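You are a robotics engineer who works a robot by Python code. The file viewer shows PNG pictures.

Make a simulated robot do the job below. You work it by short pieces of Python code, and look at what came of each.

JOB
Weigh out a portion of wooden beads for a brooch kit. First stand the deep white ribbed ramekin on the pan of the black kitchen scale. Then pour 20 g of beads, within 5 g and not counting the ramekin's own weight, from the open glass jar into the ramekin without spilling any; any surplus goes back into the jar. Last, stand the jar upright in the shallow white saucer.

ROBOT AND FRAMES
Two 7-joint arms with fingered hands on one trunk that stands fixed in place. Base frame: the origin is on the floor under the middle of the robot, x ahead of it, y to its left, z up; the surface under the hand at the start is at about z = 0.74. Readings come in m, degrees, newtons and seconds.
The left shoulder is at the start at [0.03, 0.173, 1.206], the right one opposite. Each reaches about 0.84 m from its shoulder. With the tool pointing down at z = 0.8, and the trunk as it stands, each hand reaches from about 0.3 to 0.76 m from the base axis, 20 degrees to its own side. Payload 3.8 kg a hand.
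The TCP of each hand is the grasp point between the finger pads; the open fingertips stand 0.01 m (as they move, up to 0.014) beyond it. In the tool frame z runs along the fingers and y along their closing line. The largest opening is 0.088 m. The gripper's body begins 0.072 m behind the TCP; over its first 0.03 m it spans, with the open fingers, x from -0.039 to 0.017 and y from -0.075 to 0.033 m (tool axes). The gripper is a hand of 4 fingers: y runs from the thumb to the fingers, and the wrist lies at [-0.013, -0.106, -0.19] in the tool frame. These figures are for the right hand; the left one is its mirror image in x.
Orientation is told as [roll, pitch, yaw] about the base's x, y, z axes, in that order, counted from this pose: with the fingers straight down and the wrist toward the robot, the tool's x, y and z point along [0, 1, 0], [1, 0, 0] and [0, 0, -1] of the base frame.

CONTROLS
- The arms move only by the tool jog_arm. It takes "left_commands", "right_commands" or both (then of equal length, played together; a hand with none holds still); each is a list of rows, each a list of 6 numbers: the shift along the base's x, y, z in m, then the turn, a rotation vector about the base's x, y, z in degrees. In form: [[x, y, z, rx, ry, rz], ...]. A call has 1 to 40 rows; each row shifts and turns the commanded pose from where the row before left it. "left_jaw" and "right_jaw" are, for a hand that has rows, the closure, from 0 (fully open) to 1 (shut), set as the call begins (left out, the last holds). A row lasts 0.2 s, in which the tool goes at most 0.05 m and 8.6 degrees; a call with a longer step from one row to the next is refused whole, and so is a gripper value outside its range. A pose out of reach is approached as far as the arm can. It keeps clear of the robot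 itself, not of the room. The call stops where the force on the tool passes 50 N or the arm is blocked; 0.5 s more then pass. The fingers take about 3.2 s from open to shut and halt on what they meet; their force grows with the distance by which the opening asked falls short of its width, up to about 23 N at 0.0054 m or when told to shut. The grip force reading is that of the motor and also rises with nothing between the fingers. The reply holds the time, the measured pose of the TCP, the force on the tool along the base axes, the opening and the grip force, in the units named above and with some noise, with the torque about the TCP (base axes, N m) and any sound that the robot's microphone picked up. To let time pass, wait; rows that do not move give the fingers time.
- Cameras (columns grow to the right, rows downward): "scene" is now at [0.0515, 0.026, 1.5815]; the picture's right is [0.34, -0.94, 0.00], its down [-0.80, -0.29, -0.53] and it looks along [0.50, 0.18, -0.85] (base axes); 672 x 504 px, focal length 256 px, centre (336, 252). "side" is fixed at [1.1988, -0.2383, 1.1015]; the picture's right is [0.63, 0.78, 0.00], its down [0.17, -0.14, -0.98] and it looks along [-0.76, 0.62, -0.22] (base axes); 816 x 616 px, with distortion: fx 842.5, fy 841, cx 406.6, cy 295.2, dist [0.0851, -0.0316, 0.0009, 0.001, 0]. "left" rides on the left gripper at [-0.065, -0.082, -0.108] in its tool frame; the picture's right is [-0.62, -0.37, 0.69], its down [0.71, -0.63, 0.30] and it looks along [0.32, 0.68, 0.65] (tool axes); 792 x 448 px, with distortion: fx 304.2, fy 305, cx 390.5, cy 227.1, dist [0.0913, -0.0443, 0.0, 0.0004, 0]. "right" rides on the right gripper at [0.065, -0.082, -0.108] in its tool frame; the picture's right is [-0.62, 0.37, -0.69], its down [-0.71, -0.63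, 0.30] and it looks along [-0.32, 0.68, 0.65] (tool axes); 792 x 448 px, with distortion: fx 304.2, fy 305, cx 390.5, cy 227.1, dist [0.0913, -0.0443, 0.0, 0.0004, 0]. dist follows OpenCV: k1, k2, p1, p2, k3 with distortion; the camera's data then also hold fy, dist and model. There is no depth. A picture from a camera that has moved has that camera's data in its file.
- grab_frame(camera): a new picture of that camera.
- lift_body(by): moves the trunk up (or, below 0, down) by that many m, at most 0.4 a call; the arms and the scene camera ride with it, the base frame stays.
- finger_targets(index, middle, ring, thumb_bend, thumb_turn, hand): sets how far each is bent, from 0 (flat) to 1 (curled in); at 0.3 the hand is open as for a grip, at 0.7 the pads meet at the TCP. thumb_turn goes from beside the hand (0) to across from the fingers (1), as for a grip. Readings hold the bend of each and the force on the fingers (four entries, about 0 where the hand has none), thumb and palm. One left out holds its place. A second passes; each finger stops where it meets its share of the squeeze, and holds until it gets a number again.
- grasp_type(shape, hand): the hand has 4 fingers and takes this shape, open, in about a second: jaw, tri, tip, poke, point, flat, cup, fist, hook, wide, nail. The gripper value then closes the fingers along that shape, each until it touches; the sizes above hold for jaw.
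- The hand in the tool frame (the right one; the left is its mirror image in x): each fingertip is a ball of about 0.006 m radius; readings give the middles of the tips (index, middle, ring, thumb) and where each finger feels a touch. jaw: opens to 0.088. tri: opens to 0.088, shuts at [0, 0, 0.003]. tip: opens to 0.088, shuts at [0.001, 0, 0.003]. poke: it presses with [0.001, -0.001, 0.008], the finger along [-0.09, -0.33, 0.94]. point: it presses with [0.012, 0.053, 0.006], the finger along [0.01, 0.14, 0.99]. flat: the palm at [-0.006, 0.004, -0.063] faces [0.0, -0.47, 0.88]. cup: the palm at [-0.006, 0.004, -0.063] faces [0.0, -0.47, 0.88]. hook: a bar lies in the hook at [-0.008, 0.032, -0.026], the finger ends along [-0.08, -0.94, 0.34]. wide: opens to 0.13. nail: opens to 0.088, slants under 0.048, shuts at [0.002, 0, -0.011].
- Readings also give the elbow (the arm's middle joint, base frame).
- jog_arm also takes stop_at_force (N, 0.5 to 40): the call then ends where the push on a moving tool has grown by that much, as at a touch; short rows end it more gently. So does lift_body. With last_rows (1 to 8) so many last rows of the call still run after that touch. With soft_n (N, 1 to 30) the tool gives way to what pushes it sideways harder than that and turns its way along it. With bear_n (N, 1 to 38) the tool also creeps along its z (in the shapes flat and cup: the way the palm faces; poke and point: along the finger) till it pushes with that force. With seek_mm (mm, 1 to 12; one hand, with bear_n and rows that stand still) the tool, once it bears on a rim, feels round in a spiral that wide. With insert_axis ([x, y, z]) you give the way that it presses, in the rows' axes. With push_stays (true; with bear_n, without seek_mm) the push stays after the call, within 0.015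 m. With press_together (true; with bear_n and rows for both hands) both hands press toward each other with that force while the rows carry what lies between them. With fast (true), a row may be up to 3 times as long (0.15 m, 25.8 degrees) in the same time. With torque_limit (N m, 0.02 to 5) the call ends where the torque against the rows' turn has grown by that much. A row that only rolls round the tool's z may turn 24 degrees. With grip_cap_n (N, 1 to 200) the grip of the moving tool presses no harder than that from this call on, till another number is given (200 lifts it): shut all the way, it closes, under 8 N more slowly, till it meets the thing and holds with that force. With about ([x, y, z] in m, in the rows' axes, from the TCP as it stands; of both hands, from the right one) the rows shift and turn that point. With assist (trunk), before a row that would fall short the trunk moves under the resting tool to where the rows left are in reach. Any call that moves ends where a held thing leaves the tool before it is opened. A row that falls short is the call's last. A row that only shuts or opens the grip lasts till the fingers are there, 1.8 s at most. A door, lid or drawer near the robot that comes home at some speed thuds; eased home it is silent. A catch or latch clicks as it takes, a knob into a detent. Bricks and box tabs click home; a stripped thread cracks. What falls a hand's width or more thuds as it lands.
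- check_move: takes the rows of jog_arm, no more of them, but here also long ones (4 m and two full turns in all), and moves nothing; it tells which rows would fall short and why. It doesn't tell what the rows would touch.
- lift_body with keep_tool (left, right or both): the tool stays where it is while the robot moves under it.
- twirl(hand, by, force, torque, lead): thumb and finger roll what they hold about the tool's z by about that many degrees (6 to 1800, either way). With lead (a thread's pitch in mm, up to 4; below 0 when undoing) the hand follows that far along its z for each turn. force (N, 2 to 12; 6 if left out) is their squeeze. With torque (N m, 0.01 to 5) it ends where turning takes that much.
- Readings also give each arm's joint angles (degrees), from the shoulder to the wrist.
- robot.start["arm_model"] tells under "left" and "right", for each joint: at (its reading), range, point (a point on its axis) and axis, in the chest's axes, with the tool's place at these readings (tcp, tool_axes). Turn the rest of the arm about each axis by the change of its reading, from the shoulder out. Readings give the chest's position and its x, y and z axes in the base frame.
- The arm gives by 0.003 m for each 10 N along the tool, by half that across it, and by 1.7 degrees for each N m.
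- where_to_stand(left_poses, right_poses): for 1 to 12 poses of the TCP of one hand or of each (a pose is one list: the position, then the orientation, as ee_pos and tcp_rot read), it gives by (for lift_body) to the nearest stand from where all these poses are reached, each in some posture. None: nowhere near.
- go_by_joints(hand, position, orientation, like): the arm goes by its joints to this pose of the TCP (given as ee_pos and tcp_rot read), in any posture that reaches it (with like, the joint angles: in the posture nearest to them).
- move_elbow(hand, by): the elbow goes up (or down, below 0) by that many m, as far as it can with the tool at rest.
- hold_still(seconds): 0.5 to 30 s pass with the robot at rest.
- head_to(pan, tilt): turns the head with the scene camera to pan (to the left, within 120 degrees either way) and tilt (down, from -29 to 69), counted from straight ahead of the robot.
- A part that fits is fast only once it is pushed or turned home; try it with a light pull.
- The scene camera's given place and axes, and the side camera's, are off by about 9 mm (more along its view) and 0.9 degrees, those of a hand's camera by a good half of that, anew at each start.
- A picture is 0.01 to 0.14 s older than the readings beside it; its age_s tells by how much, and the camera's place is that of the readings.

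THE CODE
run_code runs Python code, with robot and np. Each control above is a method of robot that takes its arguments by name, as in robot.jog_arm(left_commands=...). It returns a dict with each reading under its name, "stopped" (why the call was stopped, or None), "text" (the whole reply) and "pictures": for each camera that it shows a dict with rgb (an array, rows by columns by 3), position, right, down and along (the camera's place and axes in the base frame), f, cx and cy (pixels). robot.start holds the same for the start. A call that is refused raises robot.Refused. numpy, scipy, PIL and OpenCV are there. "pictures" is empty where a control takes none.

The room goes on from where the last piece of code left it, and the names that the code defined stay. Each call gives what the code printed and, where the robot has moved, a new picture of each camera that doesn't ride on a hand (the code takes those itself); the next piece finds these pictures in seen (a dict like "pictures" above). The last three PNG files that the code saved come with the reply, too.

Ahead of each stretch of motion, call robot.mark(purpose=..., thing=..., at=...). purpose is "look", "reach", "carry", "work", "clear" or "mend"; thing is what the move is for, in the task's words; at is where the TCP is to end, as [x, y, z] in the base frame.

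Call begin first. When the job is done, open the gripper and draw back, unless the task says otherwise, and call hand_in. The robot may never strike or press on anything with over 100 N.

Request:
begin()

```text
The code runs in /workdir/runs/start0.
clock: 0.0
left_ee_pos: [0.3982, 0.4613, 1.0264]
left_tcp_rot: [0.0, 0.0, 0.0]
left_force: [-0.1, 0.2, 0.3]
left_wrist_torque: [0.02, -0.01, -0.03]
left_finger_gap: 0.0875
left_grip_force: 0.0
left_shape: jaw
left_bend: [0.3, 0.3, 0.3, 0.3, 0.97]
left_finger forces: [0.0, 0.0, 0.0, 0.0, 0.0, 0.0]
left_fingertips: [[-0.0044, 0.0488, 0.0017], [0.0089, 0.0502, 0.0029], [0.0229, 0.0498, 0.0002], [0.0005, -0.0498, 0.0018]]
left_joint angles: [60.4, 20.4, 16.5, 113.9, 49.8, 11.7, -99.7]
left_elbow: [0.1092, 0.3845, 1.4383]
right_ee_pos: [0.4988, 0.0107, 1.0668]
right_tcp_rot: [0.0, 0.0, 0.0]
right_force: [0.3, -0.9, -0.2]
right_wrist_torque: [-0.03, 0.01, 0.02]
right_finger_gap: 0.0875
right_grip_force: 0.0
right_shape: jaw
right_bend: [0.3, 0.3, 0.3, 0.3, 0.97]
right_finger forces: [0.0, 0.1, 0.0, 0.1, 0.0, 0.1]
right_fingertips: [[0.0049, 0.049, 0.0016], [-0.0086, 0.0496, 0.0025], [-0.0231, 0.0499, 0.0001], [0.0, -0.0494, 0.0009]]
right_joint angles: [-58.6, 46.7, -41.8, 112.3, -45.8, 7.0, 71.2]
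right_elbow: [0.1841, -0.0485, 1.4659]
trunk travel left (down, up): [-0.213, 0.377]
chest position: [0.0008, -0.0004, 1.2051]
chest axes: [[1.0, 0.0004, -0.0002], [-0.0004, 1.0, -0.0002], [0.0002, 0.0002, 1.0]]
head pan, tilt: [19.9, 58.0]
at 0 s; pictures: scene, side
```

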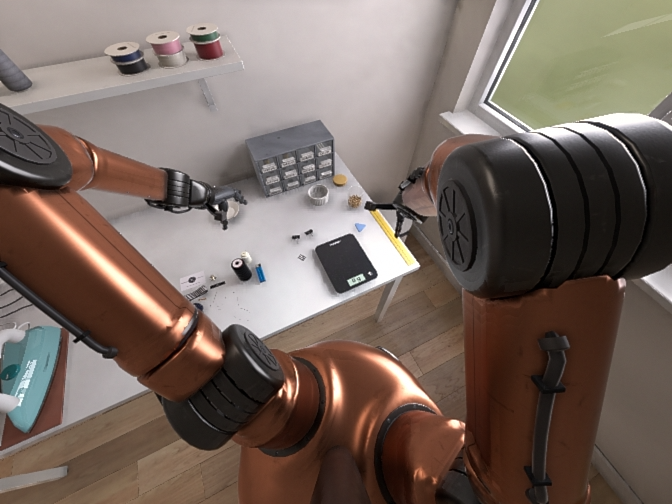

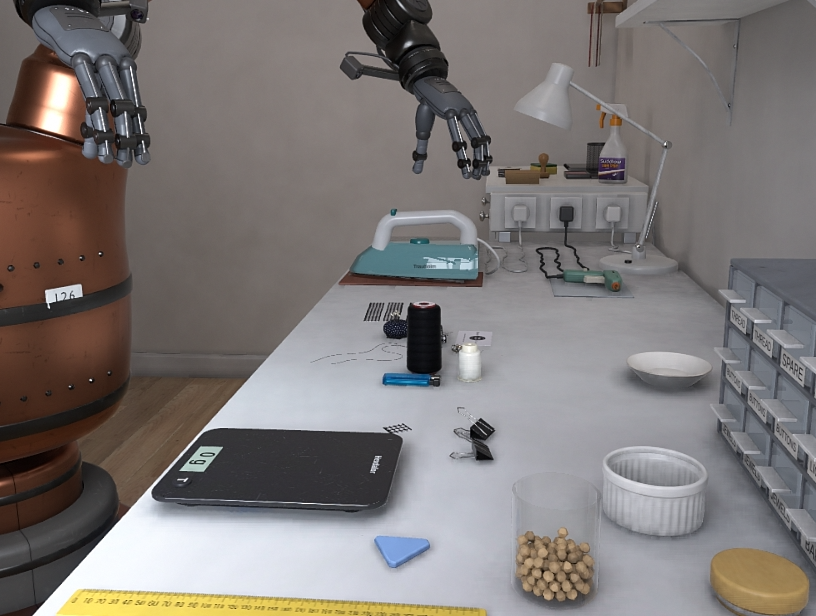

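```python
import numpy as np, cv2, json
from PIL import Image
print(robot.start.keys())
for k,v in robot.start['pictures'].items():
    print(k,{a:(b if a!='rgb' else b.shape) for a,b in v.items()})
print(robot.start['arm_model'])
P={}
for c in ['scene','side','left','right']:
    r=robot.grab_frame(camera=c)
    P[c]=r['pictures'][c]
    print(c,{a:(b if a!='rgb' else b.shape) for a,b in P[c].items()})
Image.fromarray(P['left']['rgb']).save('l.png')
Image.fromarray(P['right']['rgb']).save('r.png')
Image.fromarray(P['scene']['rgb'][110:330,170:440]).resize((1350,1100),Image.LANCZOS).save('s.png')
```

```text
dict_keys(['stopped', 'text', 'clock', 'left_ee_pos', 'left_tcp_rot', 'left_force', 'left_wrist_torque', 'left_finger_gap', 'left_grip_force', 'left_shape', 'left_bend', 'left_finger forces', 'left_fingertips', 'left_joint angles', 'left_elbow', 'right_ee_pos', 'right_tcp_rot', 'right_force', 'right_wrist_torque', 'right_finger_gap', 'right_grip_force', 'right_shape', 'right_bend', 'right_finger forces', 'right_fingertips', 'right_joint angles', 'right_elbow', 'trunk travel left (down, up)', 'chest position', 'chest axes', 'head pan, tilt', 'pictures', 'arm_model'])
scene {'position': array([0.0515, 0.026 , 1.5815]), 'right': array([ 3.403e-01, -9.403e-01,  1.000e-04]), 'down': array([-0.7979, -0.2888, -0.5291]), 'along': array([ 0.4975,  0.18  , -0.8486]), 'f': 256.3, 'cx': 336.0, 'cy': 252.0, 'age_s': 0.049, 'rgb': (504, 672, 3)}
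right {'position': array([0.4161, 0.0771, 1.177 ]), 'right': array([ 0.3698, -0.6195,  0.6925]), 'down': array([-0.6295, -0.7152, -0.3037]), 'along': array([ 0.6833, -0.3237, -0.6545]), 'f': 304.2, 'cx': 390.5, 'cy': 227.1, 'fy': 305.0, 'dist': array([ 0.0913, -0.0443,  0.    ,  0.0004,  0.    ]), 'model': 'radial', 'age_s': 0.034, 'rgb': (448, 792, 3)}
left {'position': array([0.3178, 0.3959, 1.1337]), 'right': array([-0.3686, -0.6209, -0.6918]), 'down': array([-0.6306,  0.7138, -0.3046]), 'along': array([ 0.683 ,  0.324 , -0.6546]), 'f': 304.2, 'cx': 390.5, 'cy': 227.1, 'fy': 305.0, 'dist': array([ 0.0913, -0.0443,  0.    ,  0.0004,  0.    ]), 'model': 'radial', 'age_s': 0.02, 'rgb': (448, 792, 3)}
side {'position': array([ 1.1988, -0.2383,  1.1015]), 'right': array([0.6299, 0.7766, 0.    ]), 'down': array([ 0.167 , -0.1355, -0.9766]), 'along': array([-0.7585,  0.6152, -0.2151]), 'f': 842.5, 'cx': 406.6, 'cy': 295.2, 'fy': 841.0, 'dist': array([ 0.0851, -0.0316,  0.0009,  0.001 ,  0.    ]), 'model': 'radial', 'age_s': 0.058, 'rgb': (616, 816, 3)}
{'left': {'at': [60.44, 20.41, 16.51, 113.88, 49.84, 11.74, -99.75], 'range': [[-129.0, 129.0], [-84.0, 118.0], [-147.0, 147.0], [2.0, 147.0], [-164.0, 164.0], [-115.0, 115.0], [-172.0, 172.0]], 'point': [[0.0298, 0.119, -0.1483], [0.0297, 0.1732, 0.0003], [0.0463, 0.2319, 0.0754], [0.1096, 0.386, 0.2317], [0.1786, 0.4318, 0.1728], [0.2924, 0.4724, 0.0104], [0.3345, 0.4725, -0.0455]], 'axis': [[-0.0002, 0.3427, 0.9394], [-0.8698, 0.4635, -0.1693], [-0.1718, -0.6062, -0.7766], [-0.7025, 0.628, -0.3348], [-0.5619, -0.2008, 0.8025], [-0.7869, -0.1695, -0.5934], [-0.6021, -0.0003, 0.7985]], 'slides': [False, False, False, False, False, False, False], 'tcp': [0.3983, 0.4599, -0.1793], 'tool_axes': [[-0.0004, 1.0, 0.0001], [1.0, 0.0004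, 0.0003], [0.0003, 0.0001, -1.0]]}, 'right': {'at': [-58.55, 46.74, -41.84, 112.3, -45.77, 7.02, 71.18], 'range': [[-129.0, 129.0], [-84.0, 118.0], [-147.0, 147.0], [2.0, 147.0], [-164.0, 164.0], [-115.0, 115.0], [-172.0, 172.0]], 'point': [[0.0298, -0.1194, -0.1483], [0.0297, -0.1736, 0.0002], [0.0664, -0.1399, 0.0831], [0.1818, -0.0518, 0.2595], [0.2654, -0.0257, 0.208], [0.3927, -0.0022, 0.0524], [0.4348, -0.0021, -0.0035]], 'axis': [[0.0002, 0.3431, -0.9393], [-0.8532, 0.49, 0.1788], [0.3797, 0.3484, 0.857], [-0.3971, 0.8981, -0.1892], [0.629, 0.1162, -0.7687], [-0.7559, 0.3224, -0.5698], [0.602, 0.0005, -0.7985]], 'slides': [False, False, False, False, False, False, False], 'tcp': [0.4986, 0.0105, -0.1373], 'tool_axes': [[-0.0004, 1.0, 0.0002], [1.0, 0.0004, 0.0003], [0.0003, 0.0002, -1.0]]}}
scene {'position': array([0.0515, 0.026 , 1.5815]), 'right': array([ 3.403e-01, -9.403e-01,  1.000e-04]), 'down': array([-0.7979, -0.2888, -0.5291]), 'along': array([ 0.4975,  0.18  , -0.8486]), 'f': 256.3, 'cx': 336.0, 'cy': 252.0, 'age_s': 0.049, 'rgb': (504, 672, 3)}
side {'position': array([ 1.1988, -0.2383,  1.1015]), 'right': array([0.6299, 0.7766, 0.    ]), 'down': array([ 0.167 , -0.1355, -0.9766]), 'along': array([-0.7585,  0.6152, -0.2151]), 'f': 842.5, 'cx': 406.6, 'cy': 295.2, 'fy': 841.0, 'dist': array([ 0.0851, -0.0316,  0.0009,  0.001 ,  0.    ]), 'model': 'radial', 'age_s': 0.058, 'rgb': (616, 816, 3)}
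left {'position': array([0.3178, 0.3959, 1.1337]), 'right': array([-0.3686, -0.6209, -0.6918]), 'down': array([-0.6306,  0.7138, -0.3046]), 'along': array([ 0.683 ,  0.324 , -0.6546]), 'f': 304.2, 'cx': 390.5, 'cy': 227.1, 'fy': 305.0, 'dist': array([ 0.0913, -0.0443,  0.    ,  0.0004,  0.    ]), 'model': 'radial', 'age_s': 0.02, 'rgb': (448, 792, 3)}
right {'position': array([0.4161, 0.0771, 1.177 ]), 'right': array([ 0.3698, -0.6195,  0.6925]), 'down': array([-0.6295, -0.7152, -0.3037]), 'along': array([ 0.6833, -0.3237, -0.6545]), 'f': 304.2, 'cx': 390.5, 'cy': 227.1, 'fy': 305.0, 'dist': array([ 0.0913, -0.0443,  0.    ,  0.0004,  0.    ]), 'model': 'radial', 'age_s': 0.034, 'rgb': (448, 792, 3)}
at 0 s; pictures: l.png, r.png, s.png
```

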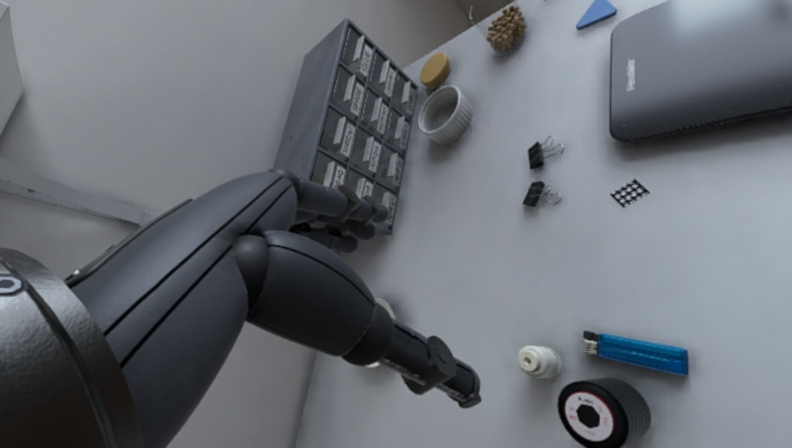

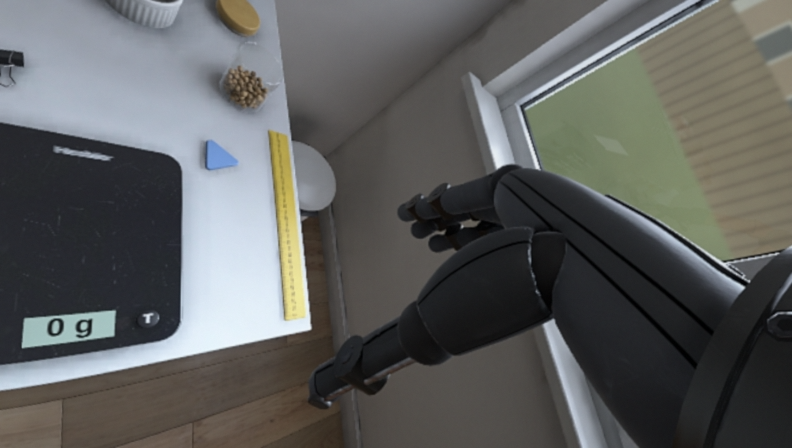

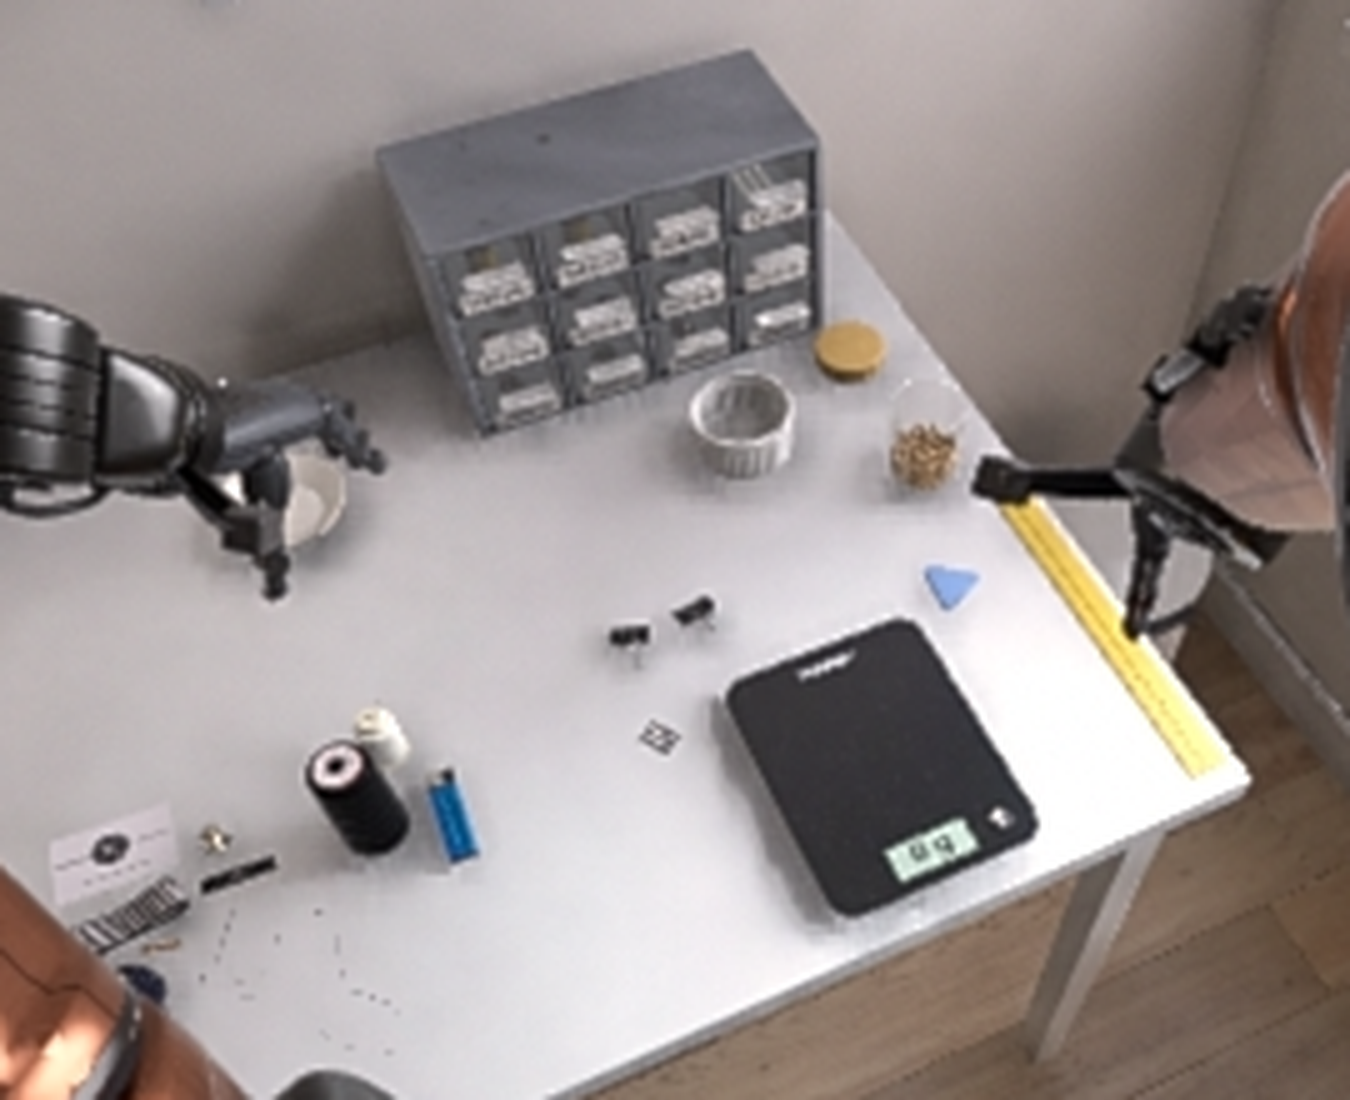

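```python
from scipy.spatial.transform import Rotation as Rot
def Kd(c):
    K=np.array([[c['f'],0,c['cx']],[0,c.get('fy',c['f']),c['cy']],[0,0,1.]])
    d=np.array(c.get('dist',np.zeros(5)),float)
    return K,d
def RR(c): return np.array([c['right'],c['down'],c['along']],float)
def ray(c,u,v):
    K,d=Kd(c)
    p=cv2.undistortPointsIter(np.array([[[u,v]]],float),K,d,None,None,(3,50,1e-9))[0,0]
    r=RR(c).T@np.array([p[0],p[1],1]); return np.array(c['position'],float),r/np.linalg.norm(r)
def onz(c,u,v,z):
    o,r=ray(c,u,v); return o+r*(z-o[2])/r[2]
def proj(c,X):
    X=np.atleast_2d(np.array(X,float)); K,d=Kd(c)
    Y=(X-c['position'])@RR(c).T
    return cv2.projectPoints(Y,np.zeros(3),np.zeros(3),K,d)[0][:,0]
def tri(obs):
    A=np.zeros((3,3));b=np.zeros(3);L=[]
    for c,u,v in obs:
        o,r=ray(c,u,v);M=np.eye(3)-np.outer(r,r);A+=M;b+=M@o;L.append((o,M))
    X=np.linalg.solve(A,b); return X,[round(float(np.linalg.norm(M@(X-o))),4) for o,M in L]
from PIL import ImageDraw
def crop(c,x0,y0,x1,y1,s,name,grid=10,curves=(),gamma=1):
    rgb=c['rgb'] if isinstance(c,dict) else c
    a=np.clip(rgb[y0:y1,x0:x1],0,255)
    if gamma!=1: a=255*(a/255.)**gamma
    im=Image.fromarray(a.astype(np.uint8)).resize(((x1-x0)*s,(y1-y0)*s),Image.BICUBIC)
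    d=ImageDraw.Draw(im)
    if grid:
        for x in range((x0//grid+1)*grid,x1,grid):
            X=(x-x0+.5)*s; d.line([(X,0),(X,8)],fill=(255,0,0)); d.text((X+2,8),str(x),fill=(255,0,0))
            for y in range((y0//grid+1)*grid,y1,grid):
                Y=(y-y0+.5)*s; d.ellipse([X-1,Y-1,X+1,Y+1],fill=(255,0,0))
        for y in range((y0//grid+1)*grid,y1,grid):
            Y=(y-y0+.5)*s; d.line([(0,Y),(8,Y)],fill=(255,0,0)); d.text((10,Y-4),str(y),fill=(255,0,0))
    for X in curves:
        for p in proj(c,X):
            a,b=(p[0]-x0+.5)*s,(p[1]-y0+.5)*s
            d.ellipse([a-1,b-1,a+1,b+1],fill=(0,255,0))
    im.save(name); return im
def avg(cam,n=6):
    L=[robot.grab_frame(camera=cam)['pictures'][cam] for i in range(n)]
    c=dict(L[-1]); c['rgb']=np.mean([l['rgb'].astype(float) for l in L],0).round().astype(np.uint8)
    for k in ['position','right','down','along']: c[k]=np.mean([l[k] for l in L],0)
    return c
P0={c:avg(c) for c in ['scene','side','left','right']}
crop(P0['side'],490,420,730,616,6,'a.png')
crop(P0['left'],400,0,560,160,7,'b.png')
crop(P0['right'],90,0,310,130,6,'c.png')
```

```text
at 0 s; pictures: a.png, b.png, c.png
```

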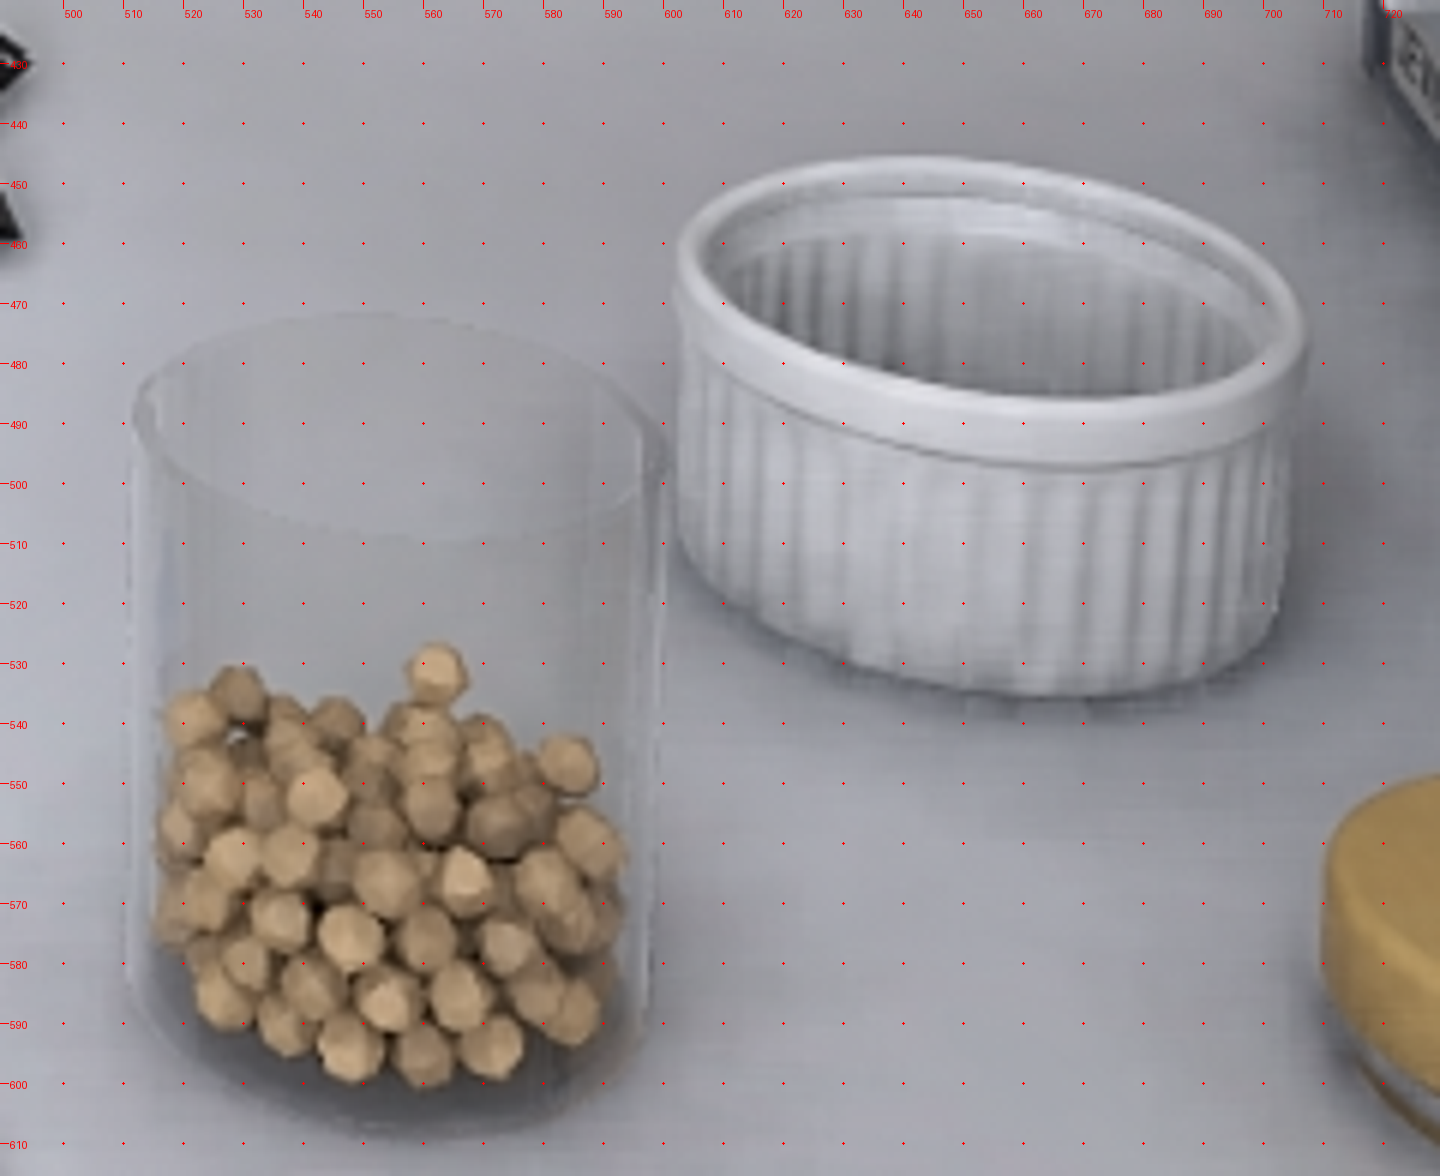

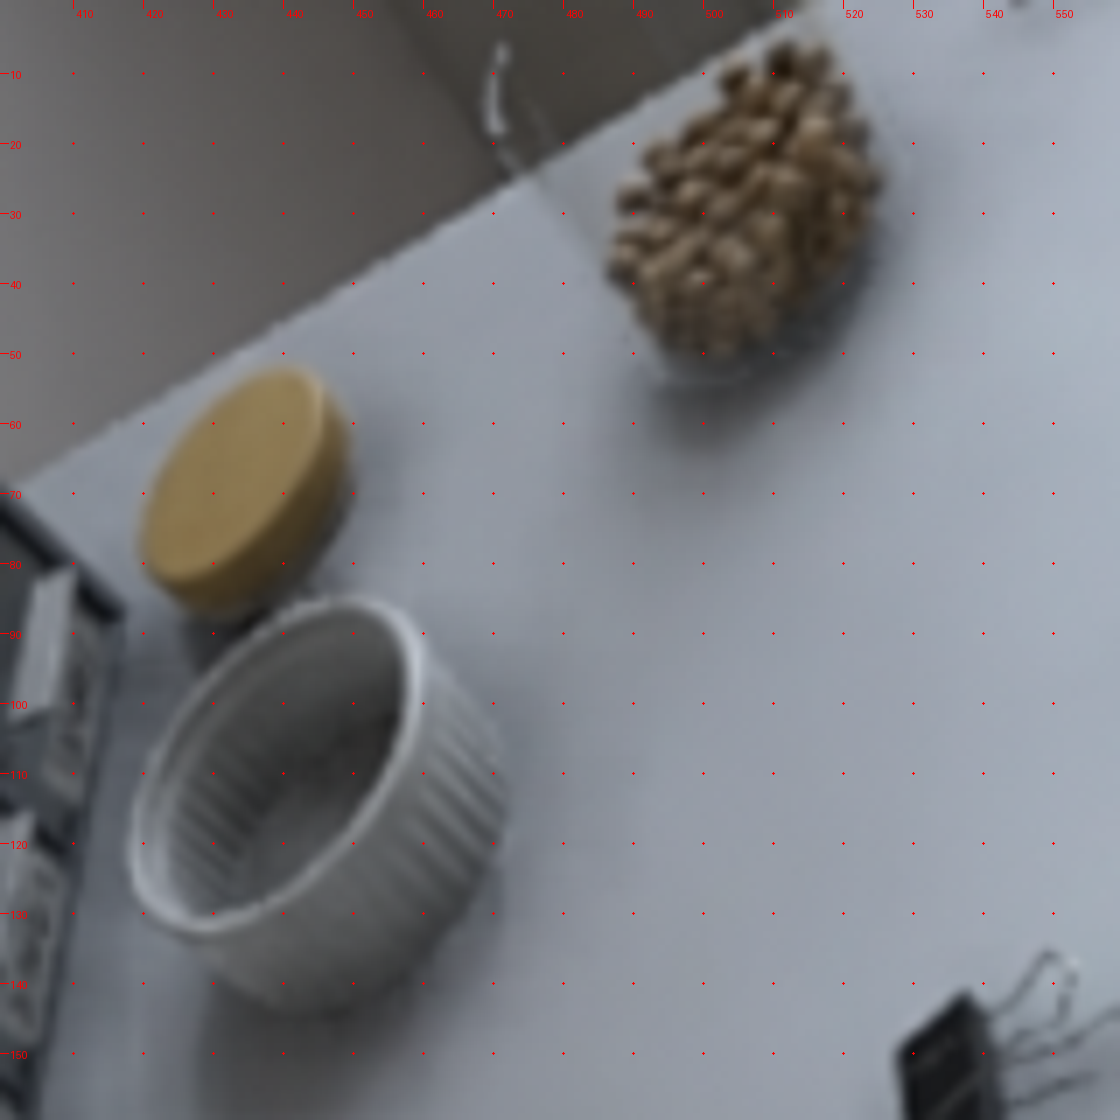

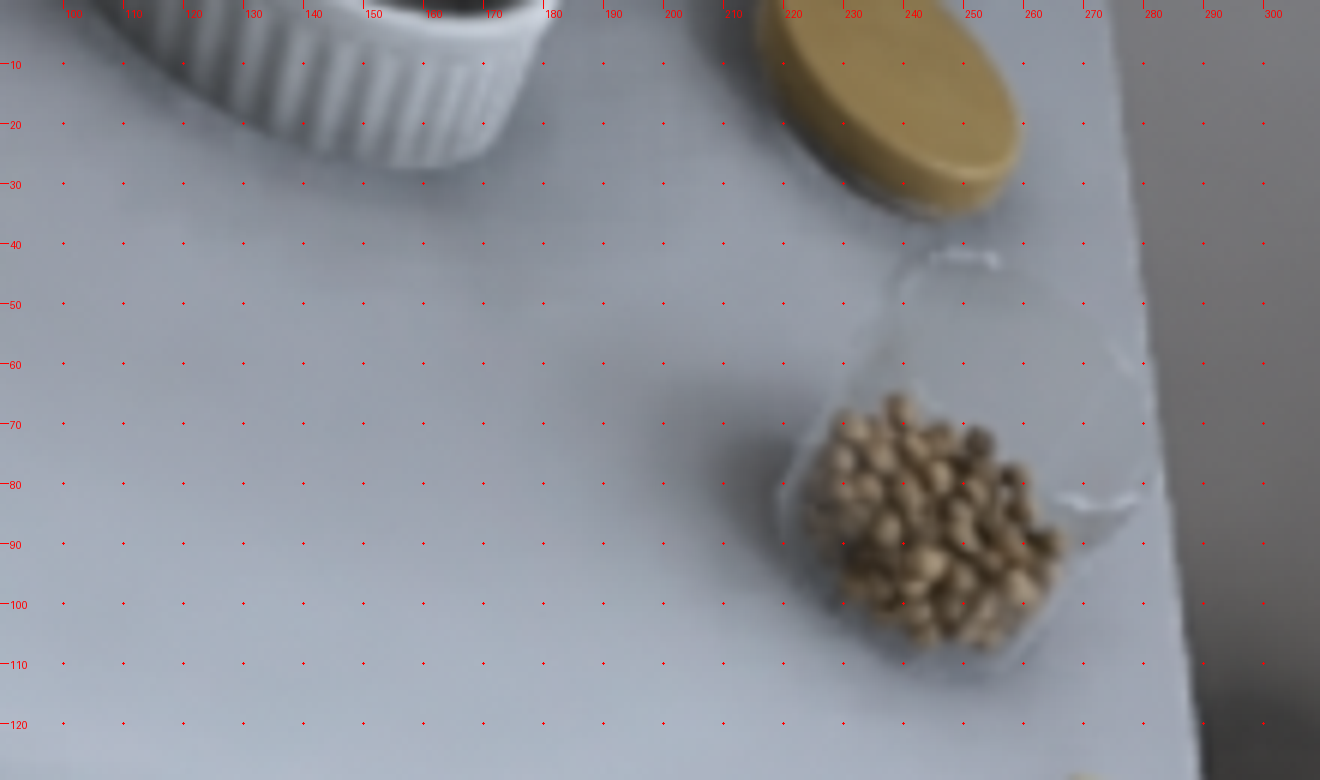

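```python
S,D,L,Rr=P0['scene'],P0['side'],P0['left'],P0['right']
print('ram rim',tri([(S,318,191),(D,654.5,467),(L,439,108.5)]))
print('jar rim',tri([(S,355.5,191),(D,556,491),(Rr,260,62)]))
print('lid',tri([(S,339.5,179),(D,760,570),(L,433,67.5),(Rr,239,10)]))
print('saucer',onz(D,668,363,0.76))
crop(D,140,390,510,580,4,'a.png')
crop(Rr,0,30,330,400,4,'b.png')
crop(L,500,0,792,240,5,'c.png')
```

```text
ram rim (array([0.78585315, 0.37377458, 0.78627935]), [0.0032, 0.0058, 0.0035])
jar rim (array([0.80910457, 0.21758572, 0.81853749]), [0.0051, 0.0042, 0.001])
lid (array([0.91246124, 0.32074482, 0.76462052]), [0.0052, 0.0066, 0.0034, 0.0008])
saucer [0.55604642 0.74423196 0.76      ]
at 0 s; pictures: a.png, b.png, c.png
```

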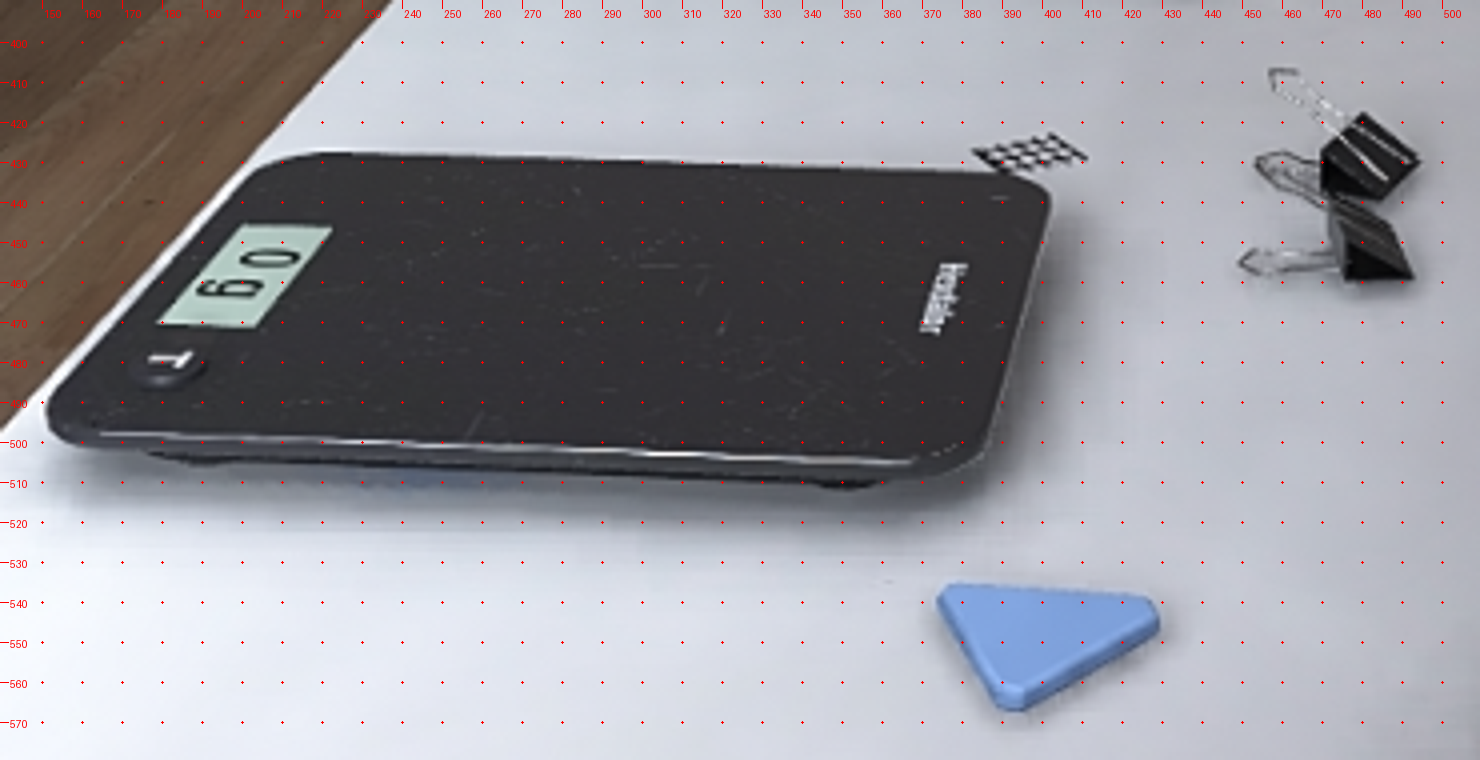

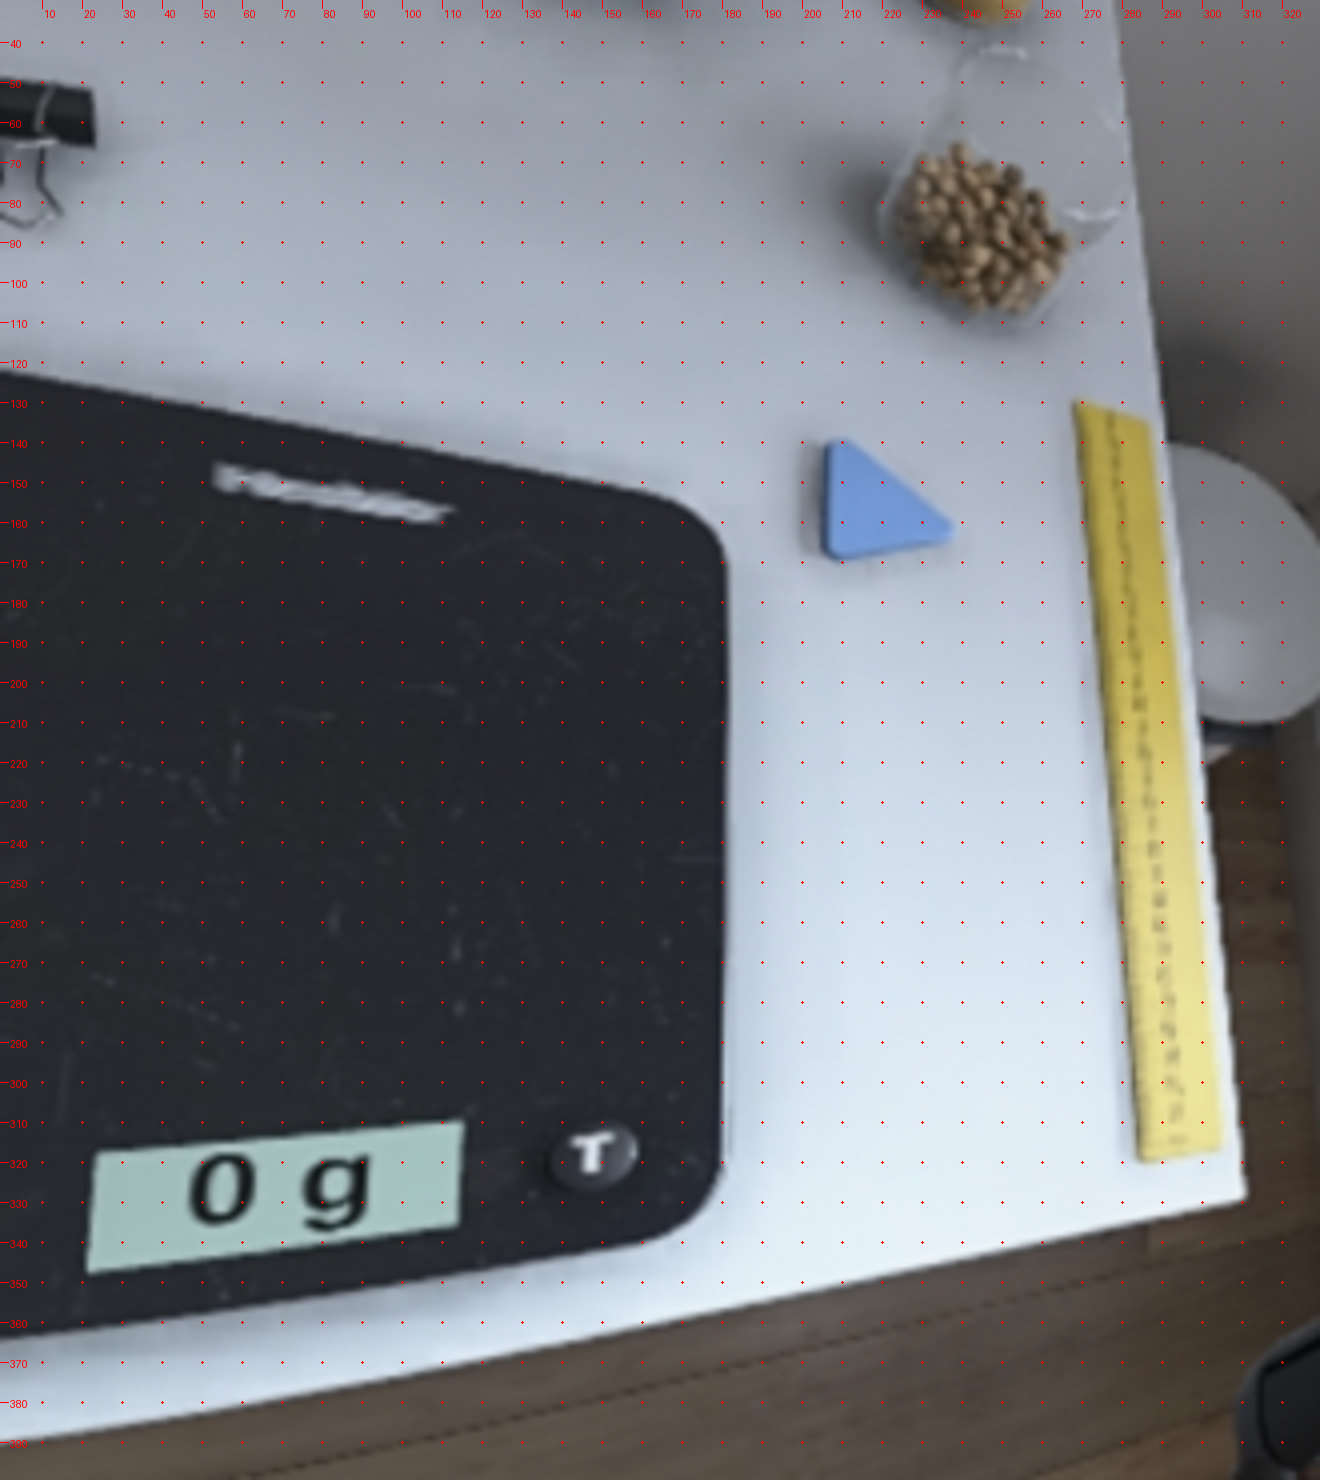

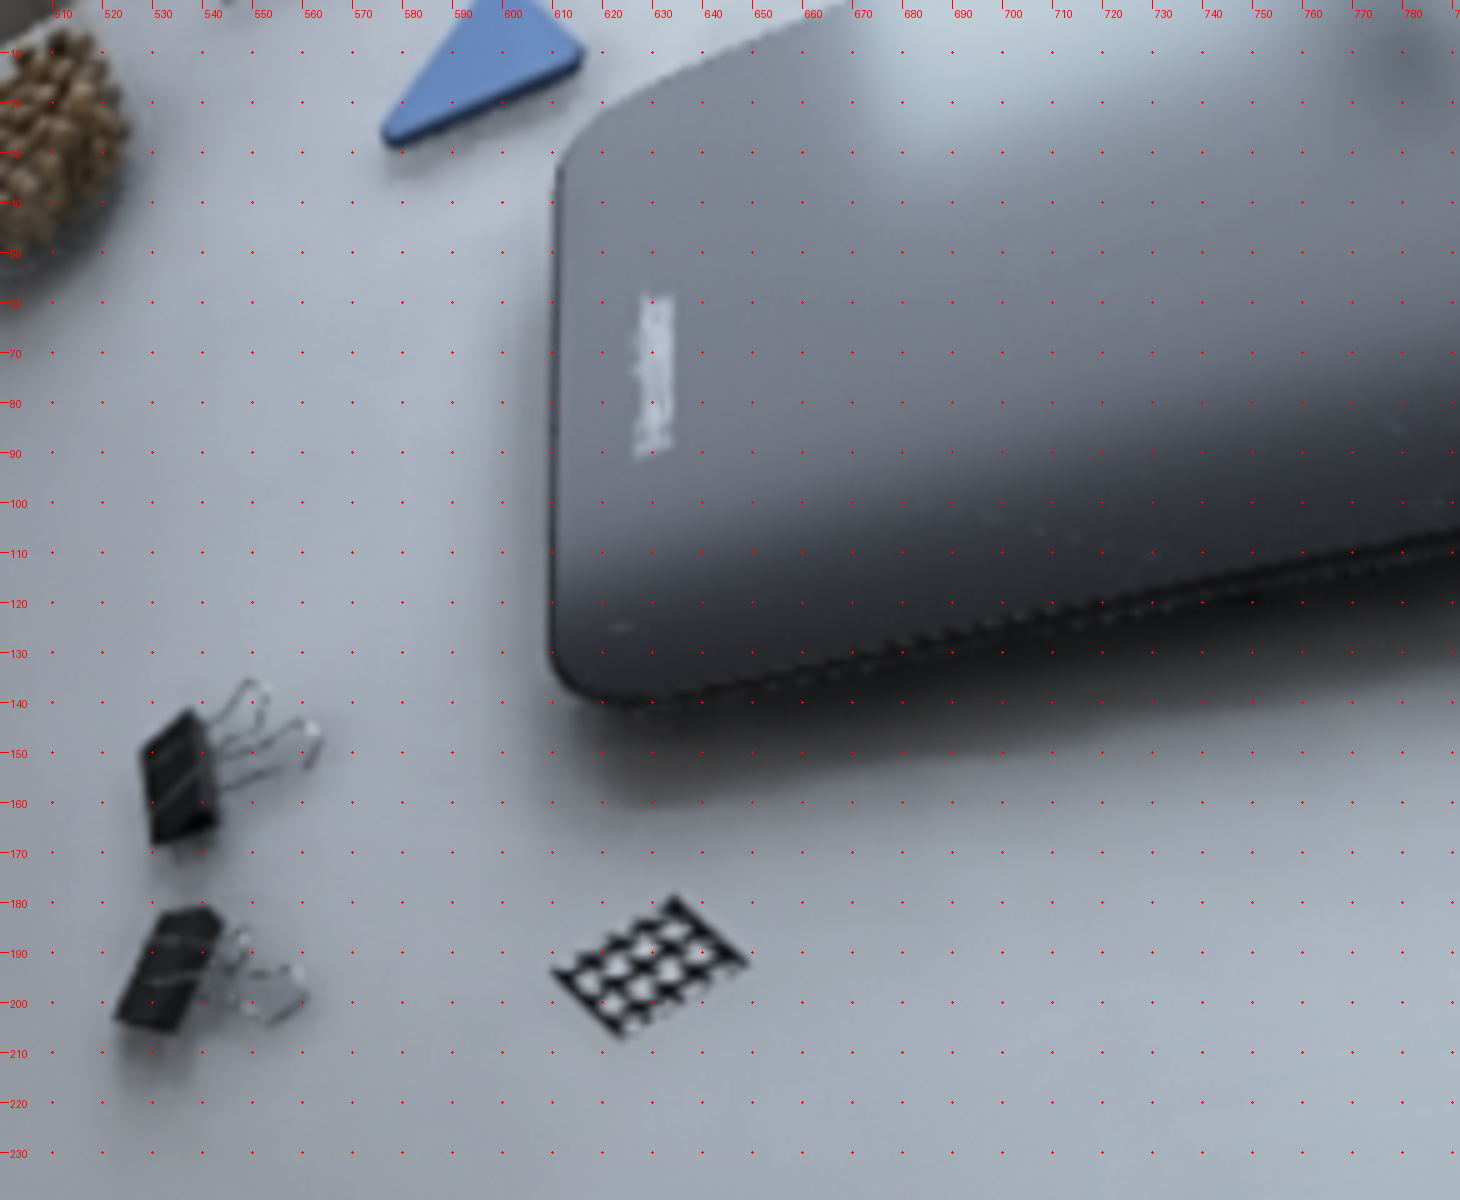

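```python
crop(S,280,165,430,305,9,'a.png')
crop(D,40,20,200,180,7,'b.png')
crop(D,380,50,520,190,8,'c.png')
```

```text
at 0 s; pictures: a.png, b.png, c.png
```

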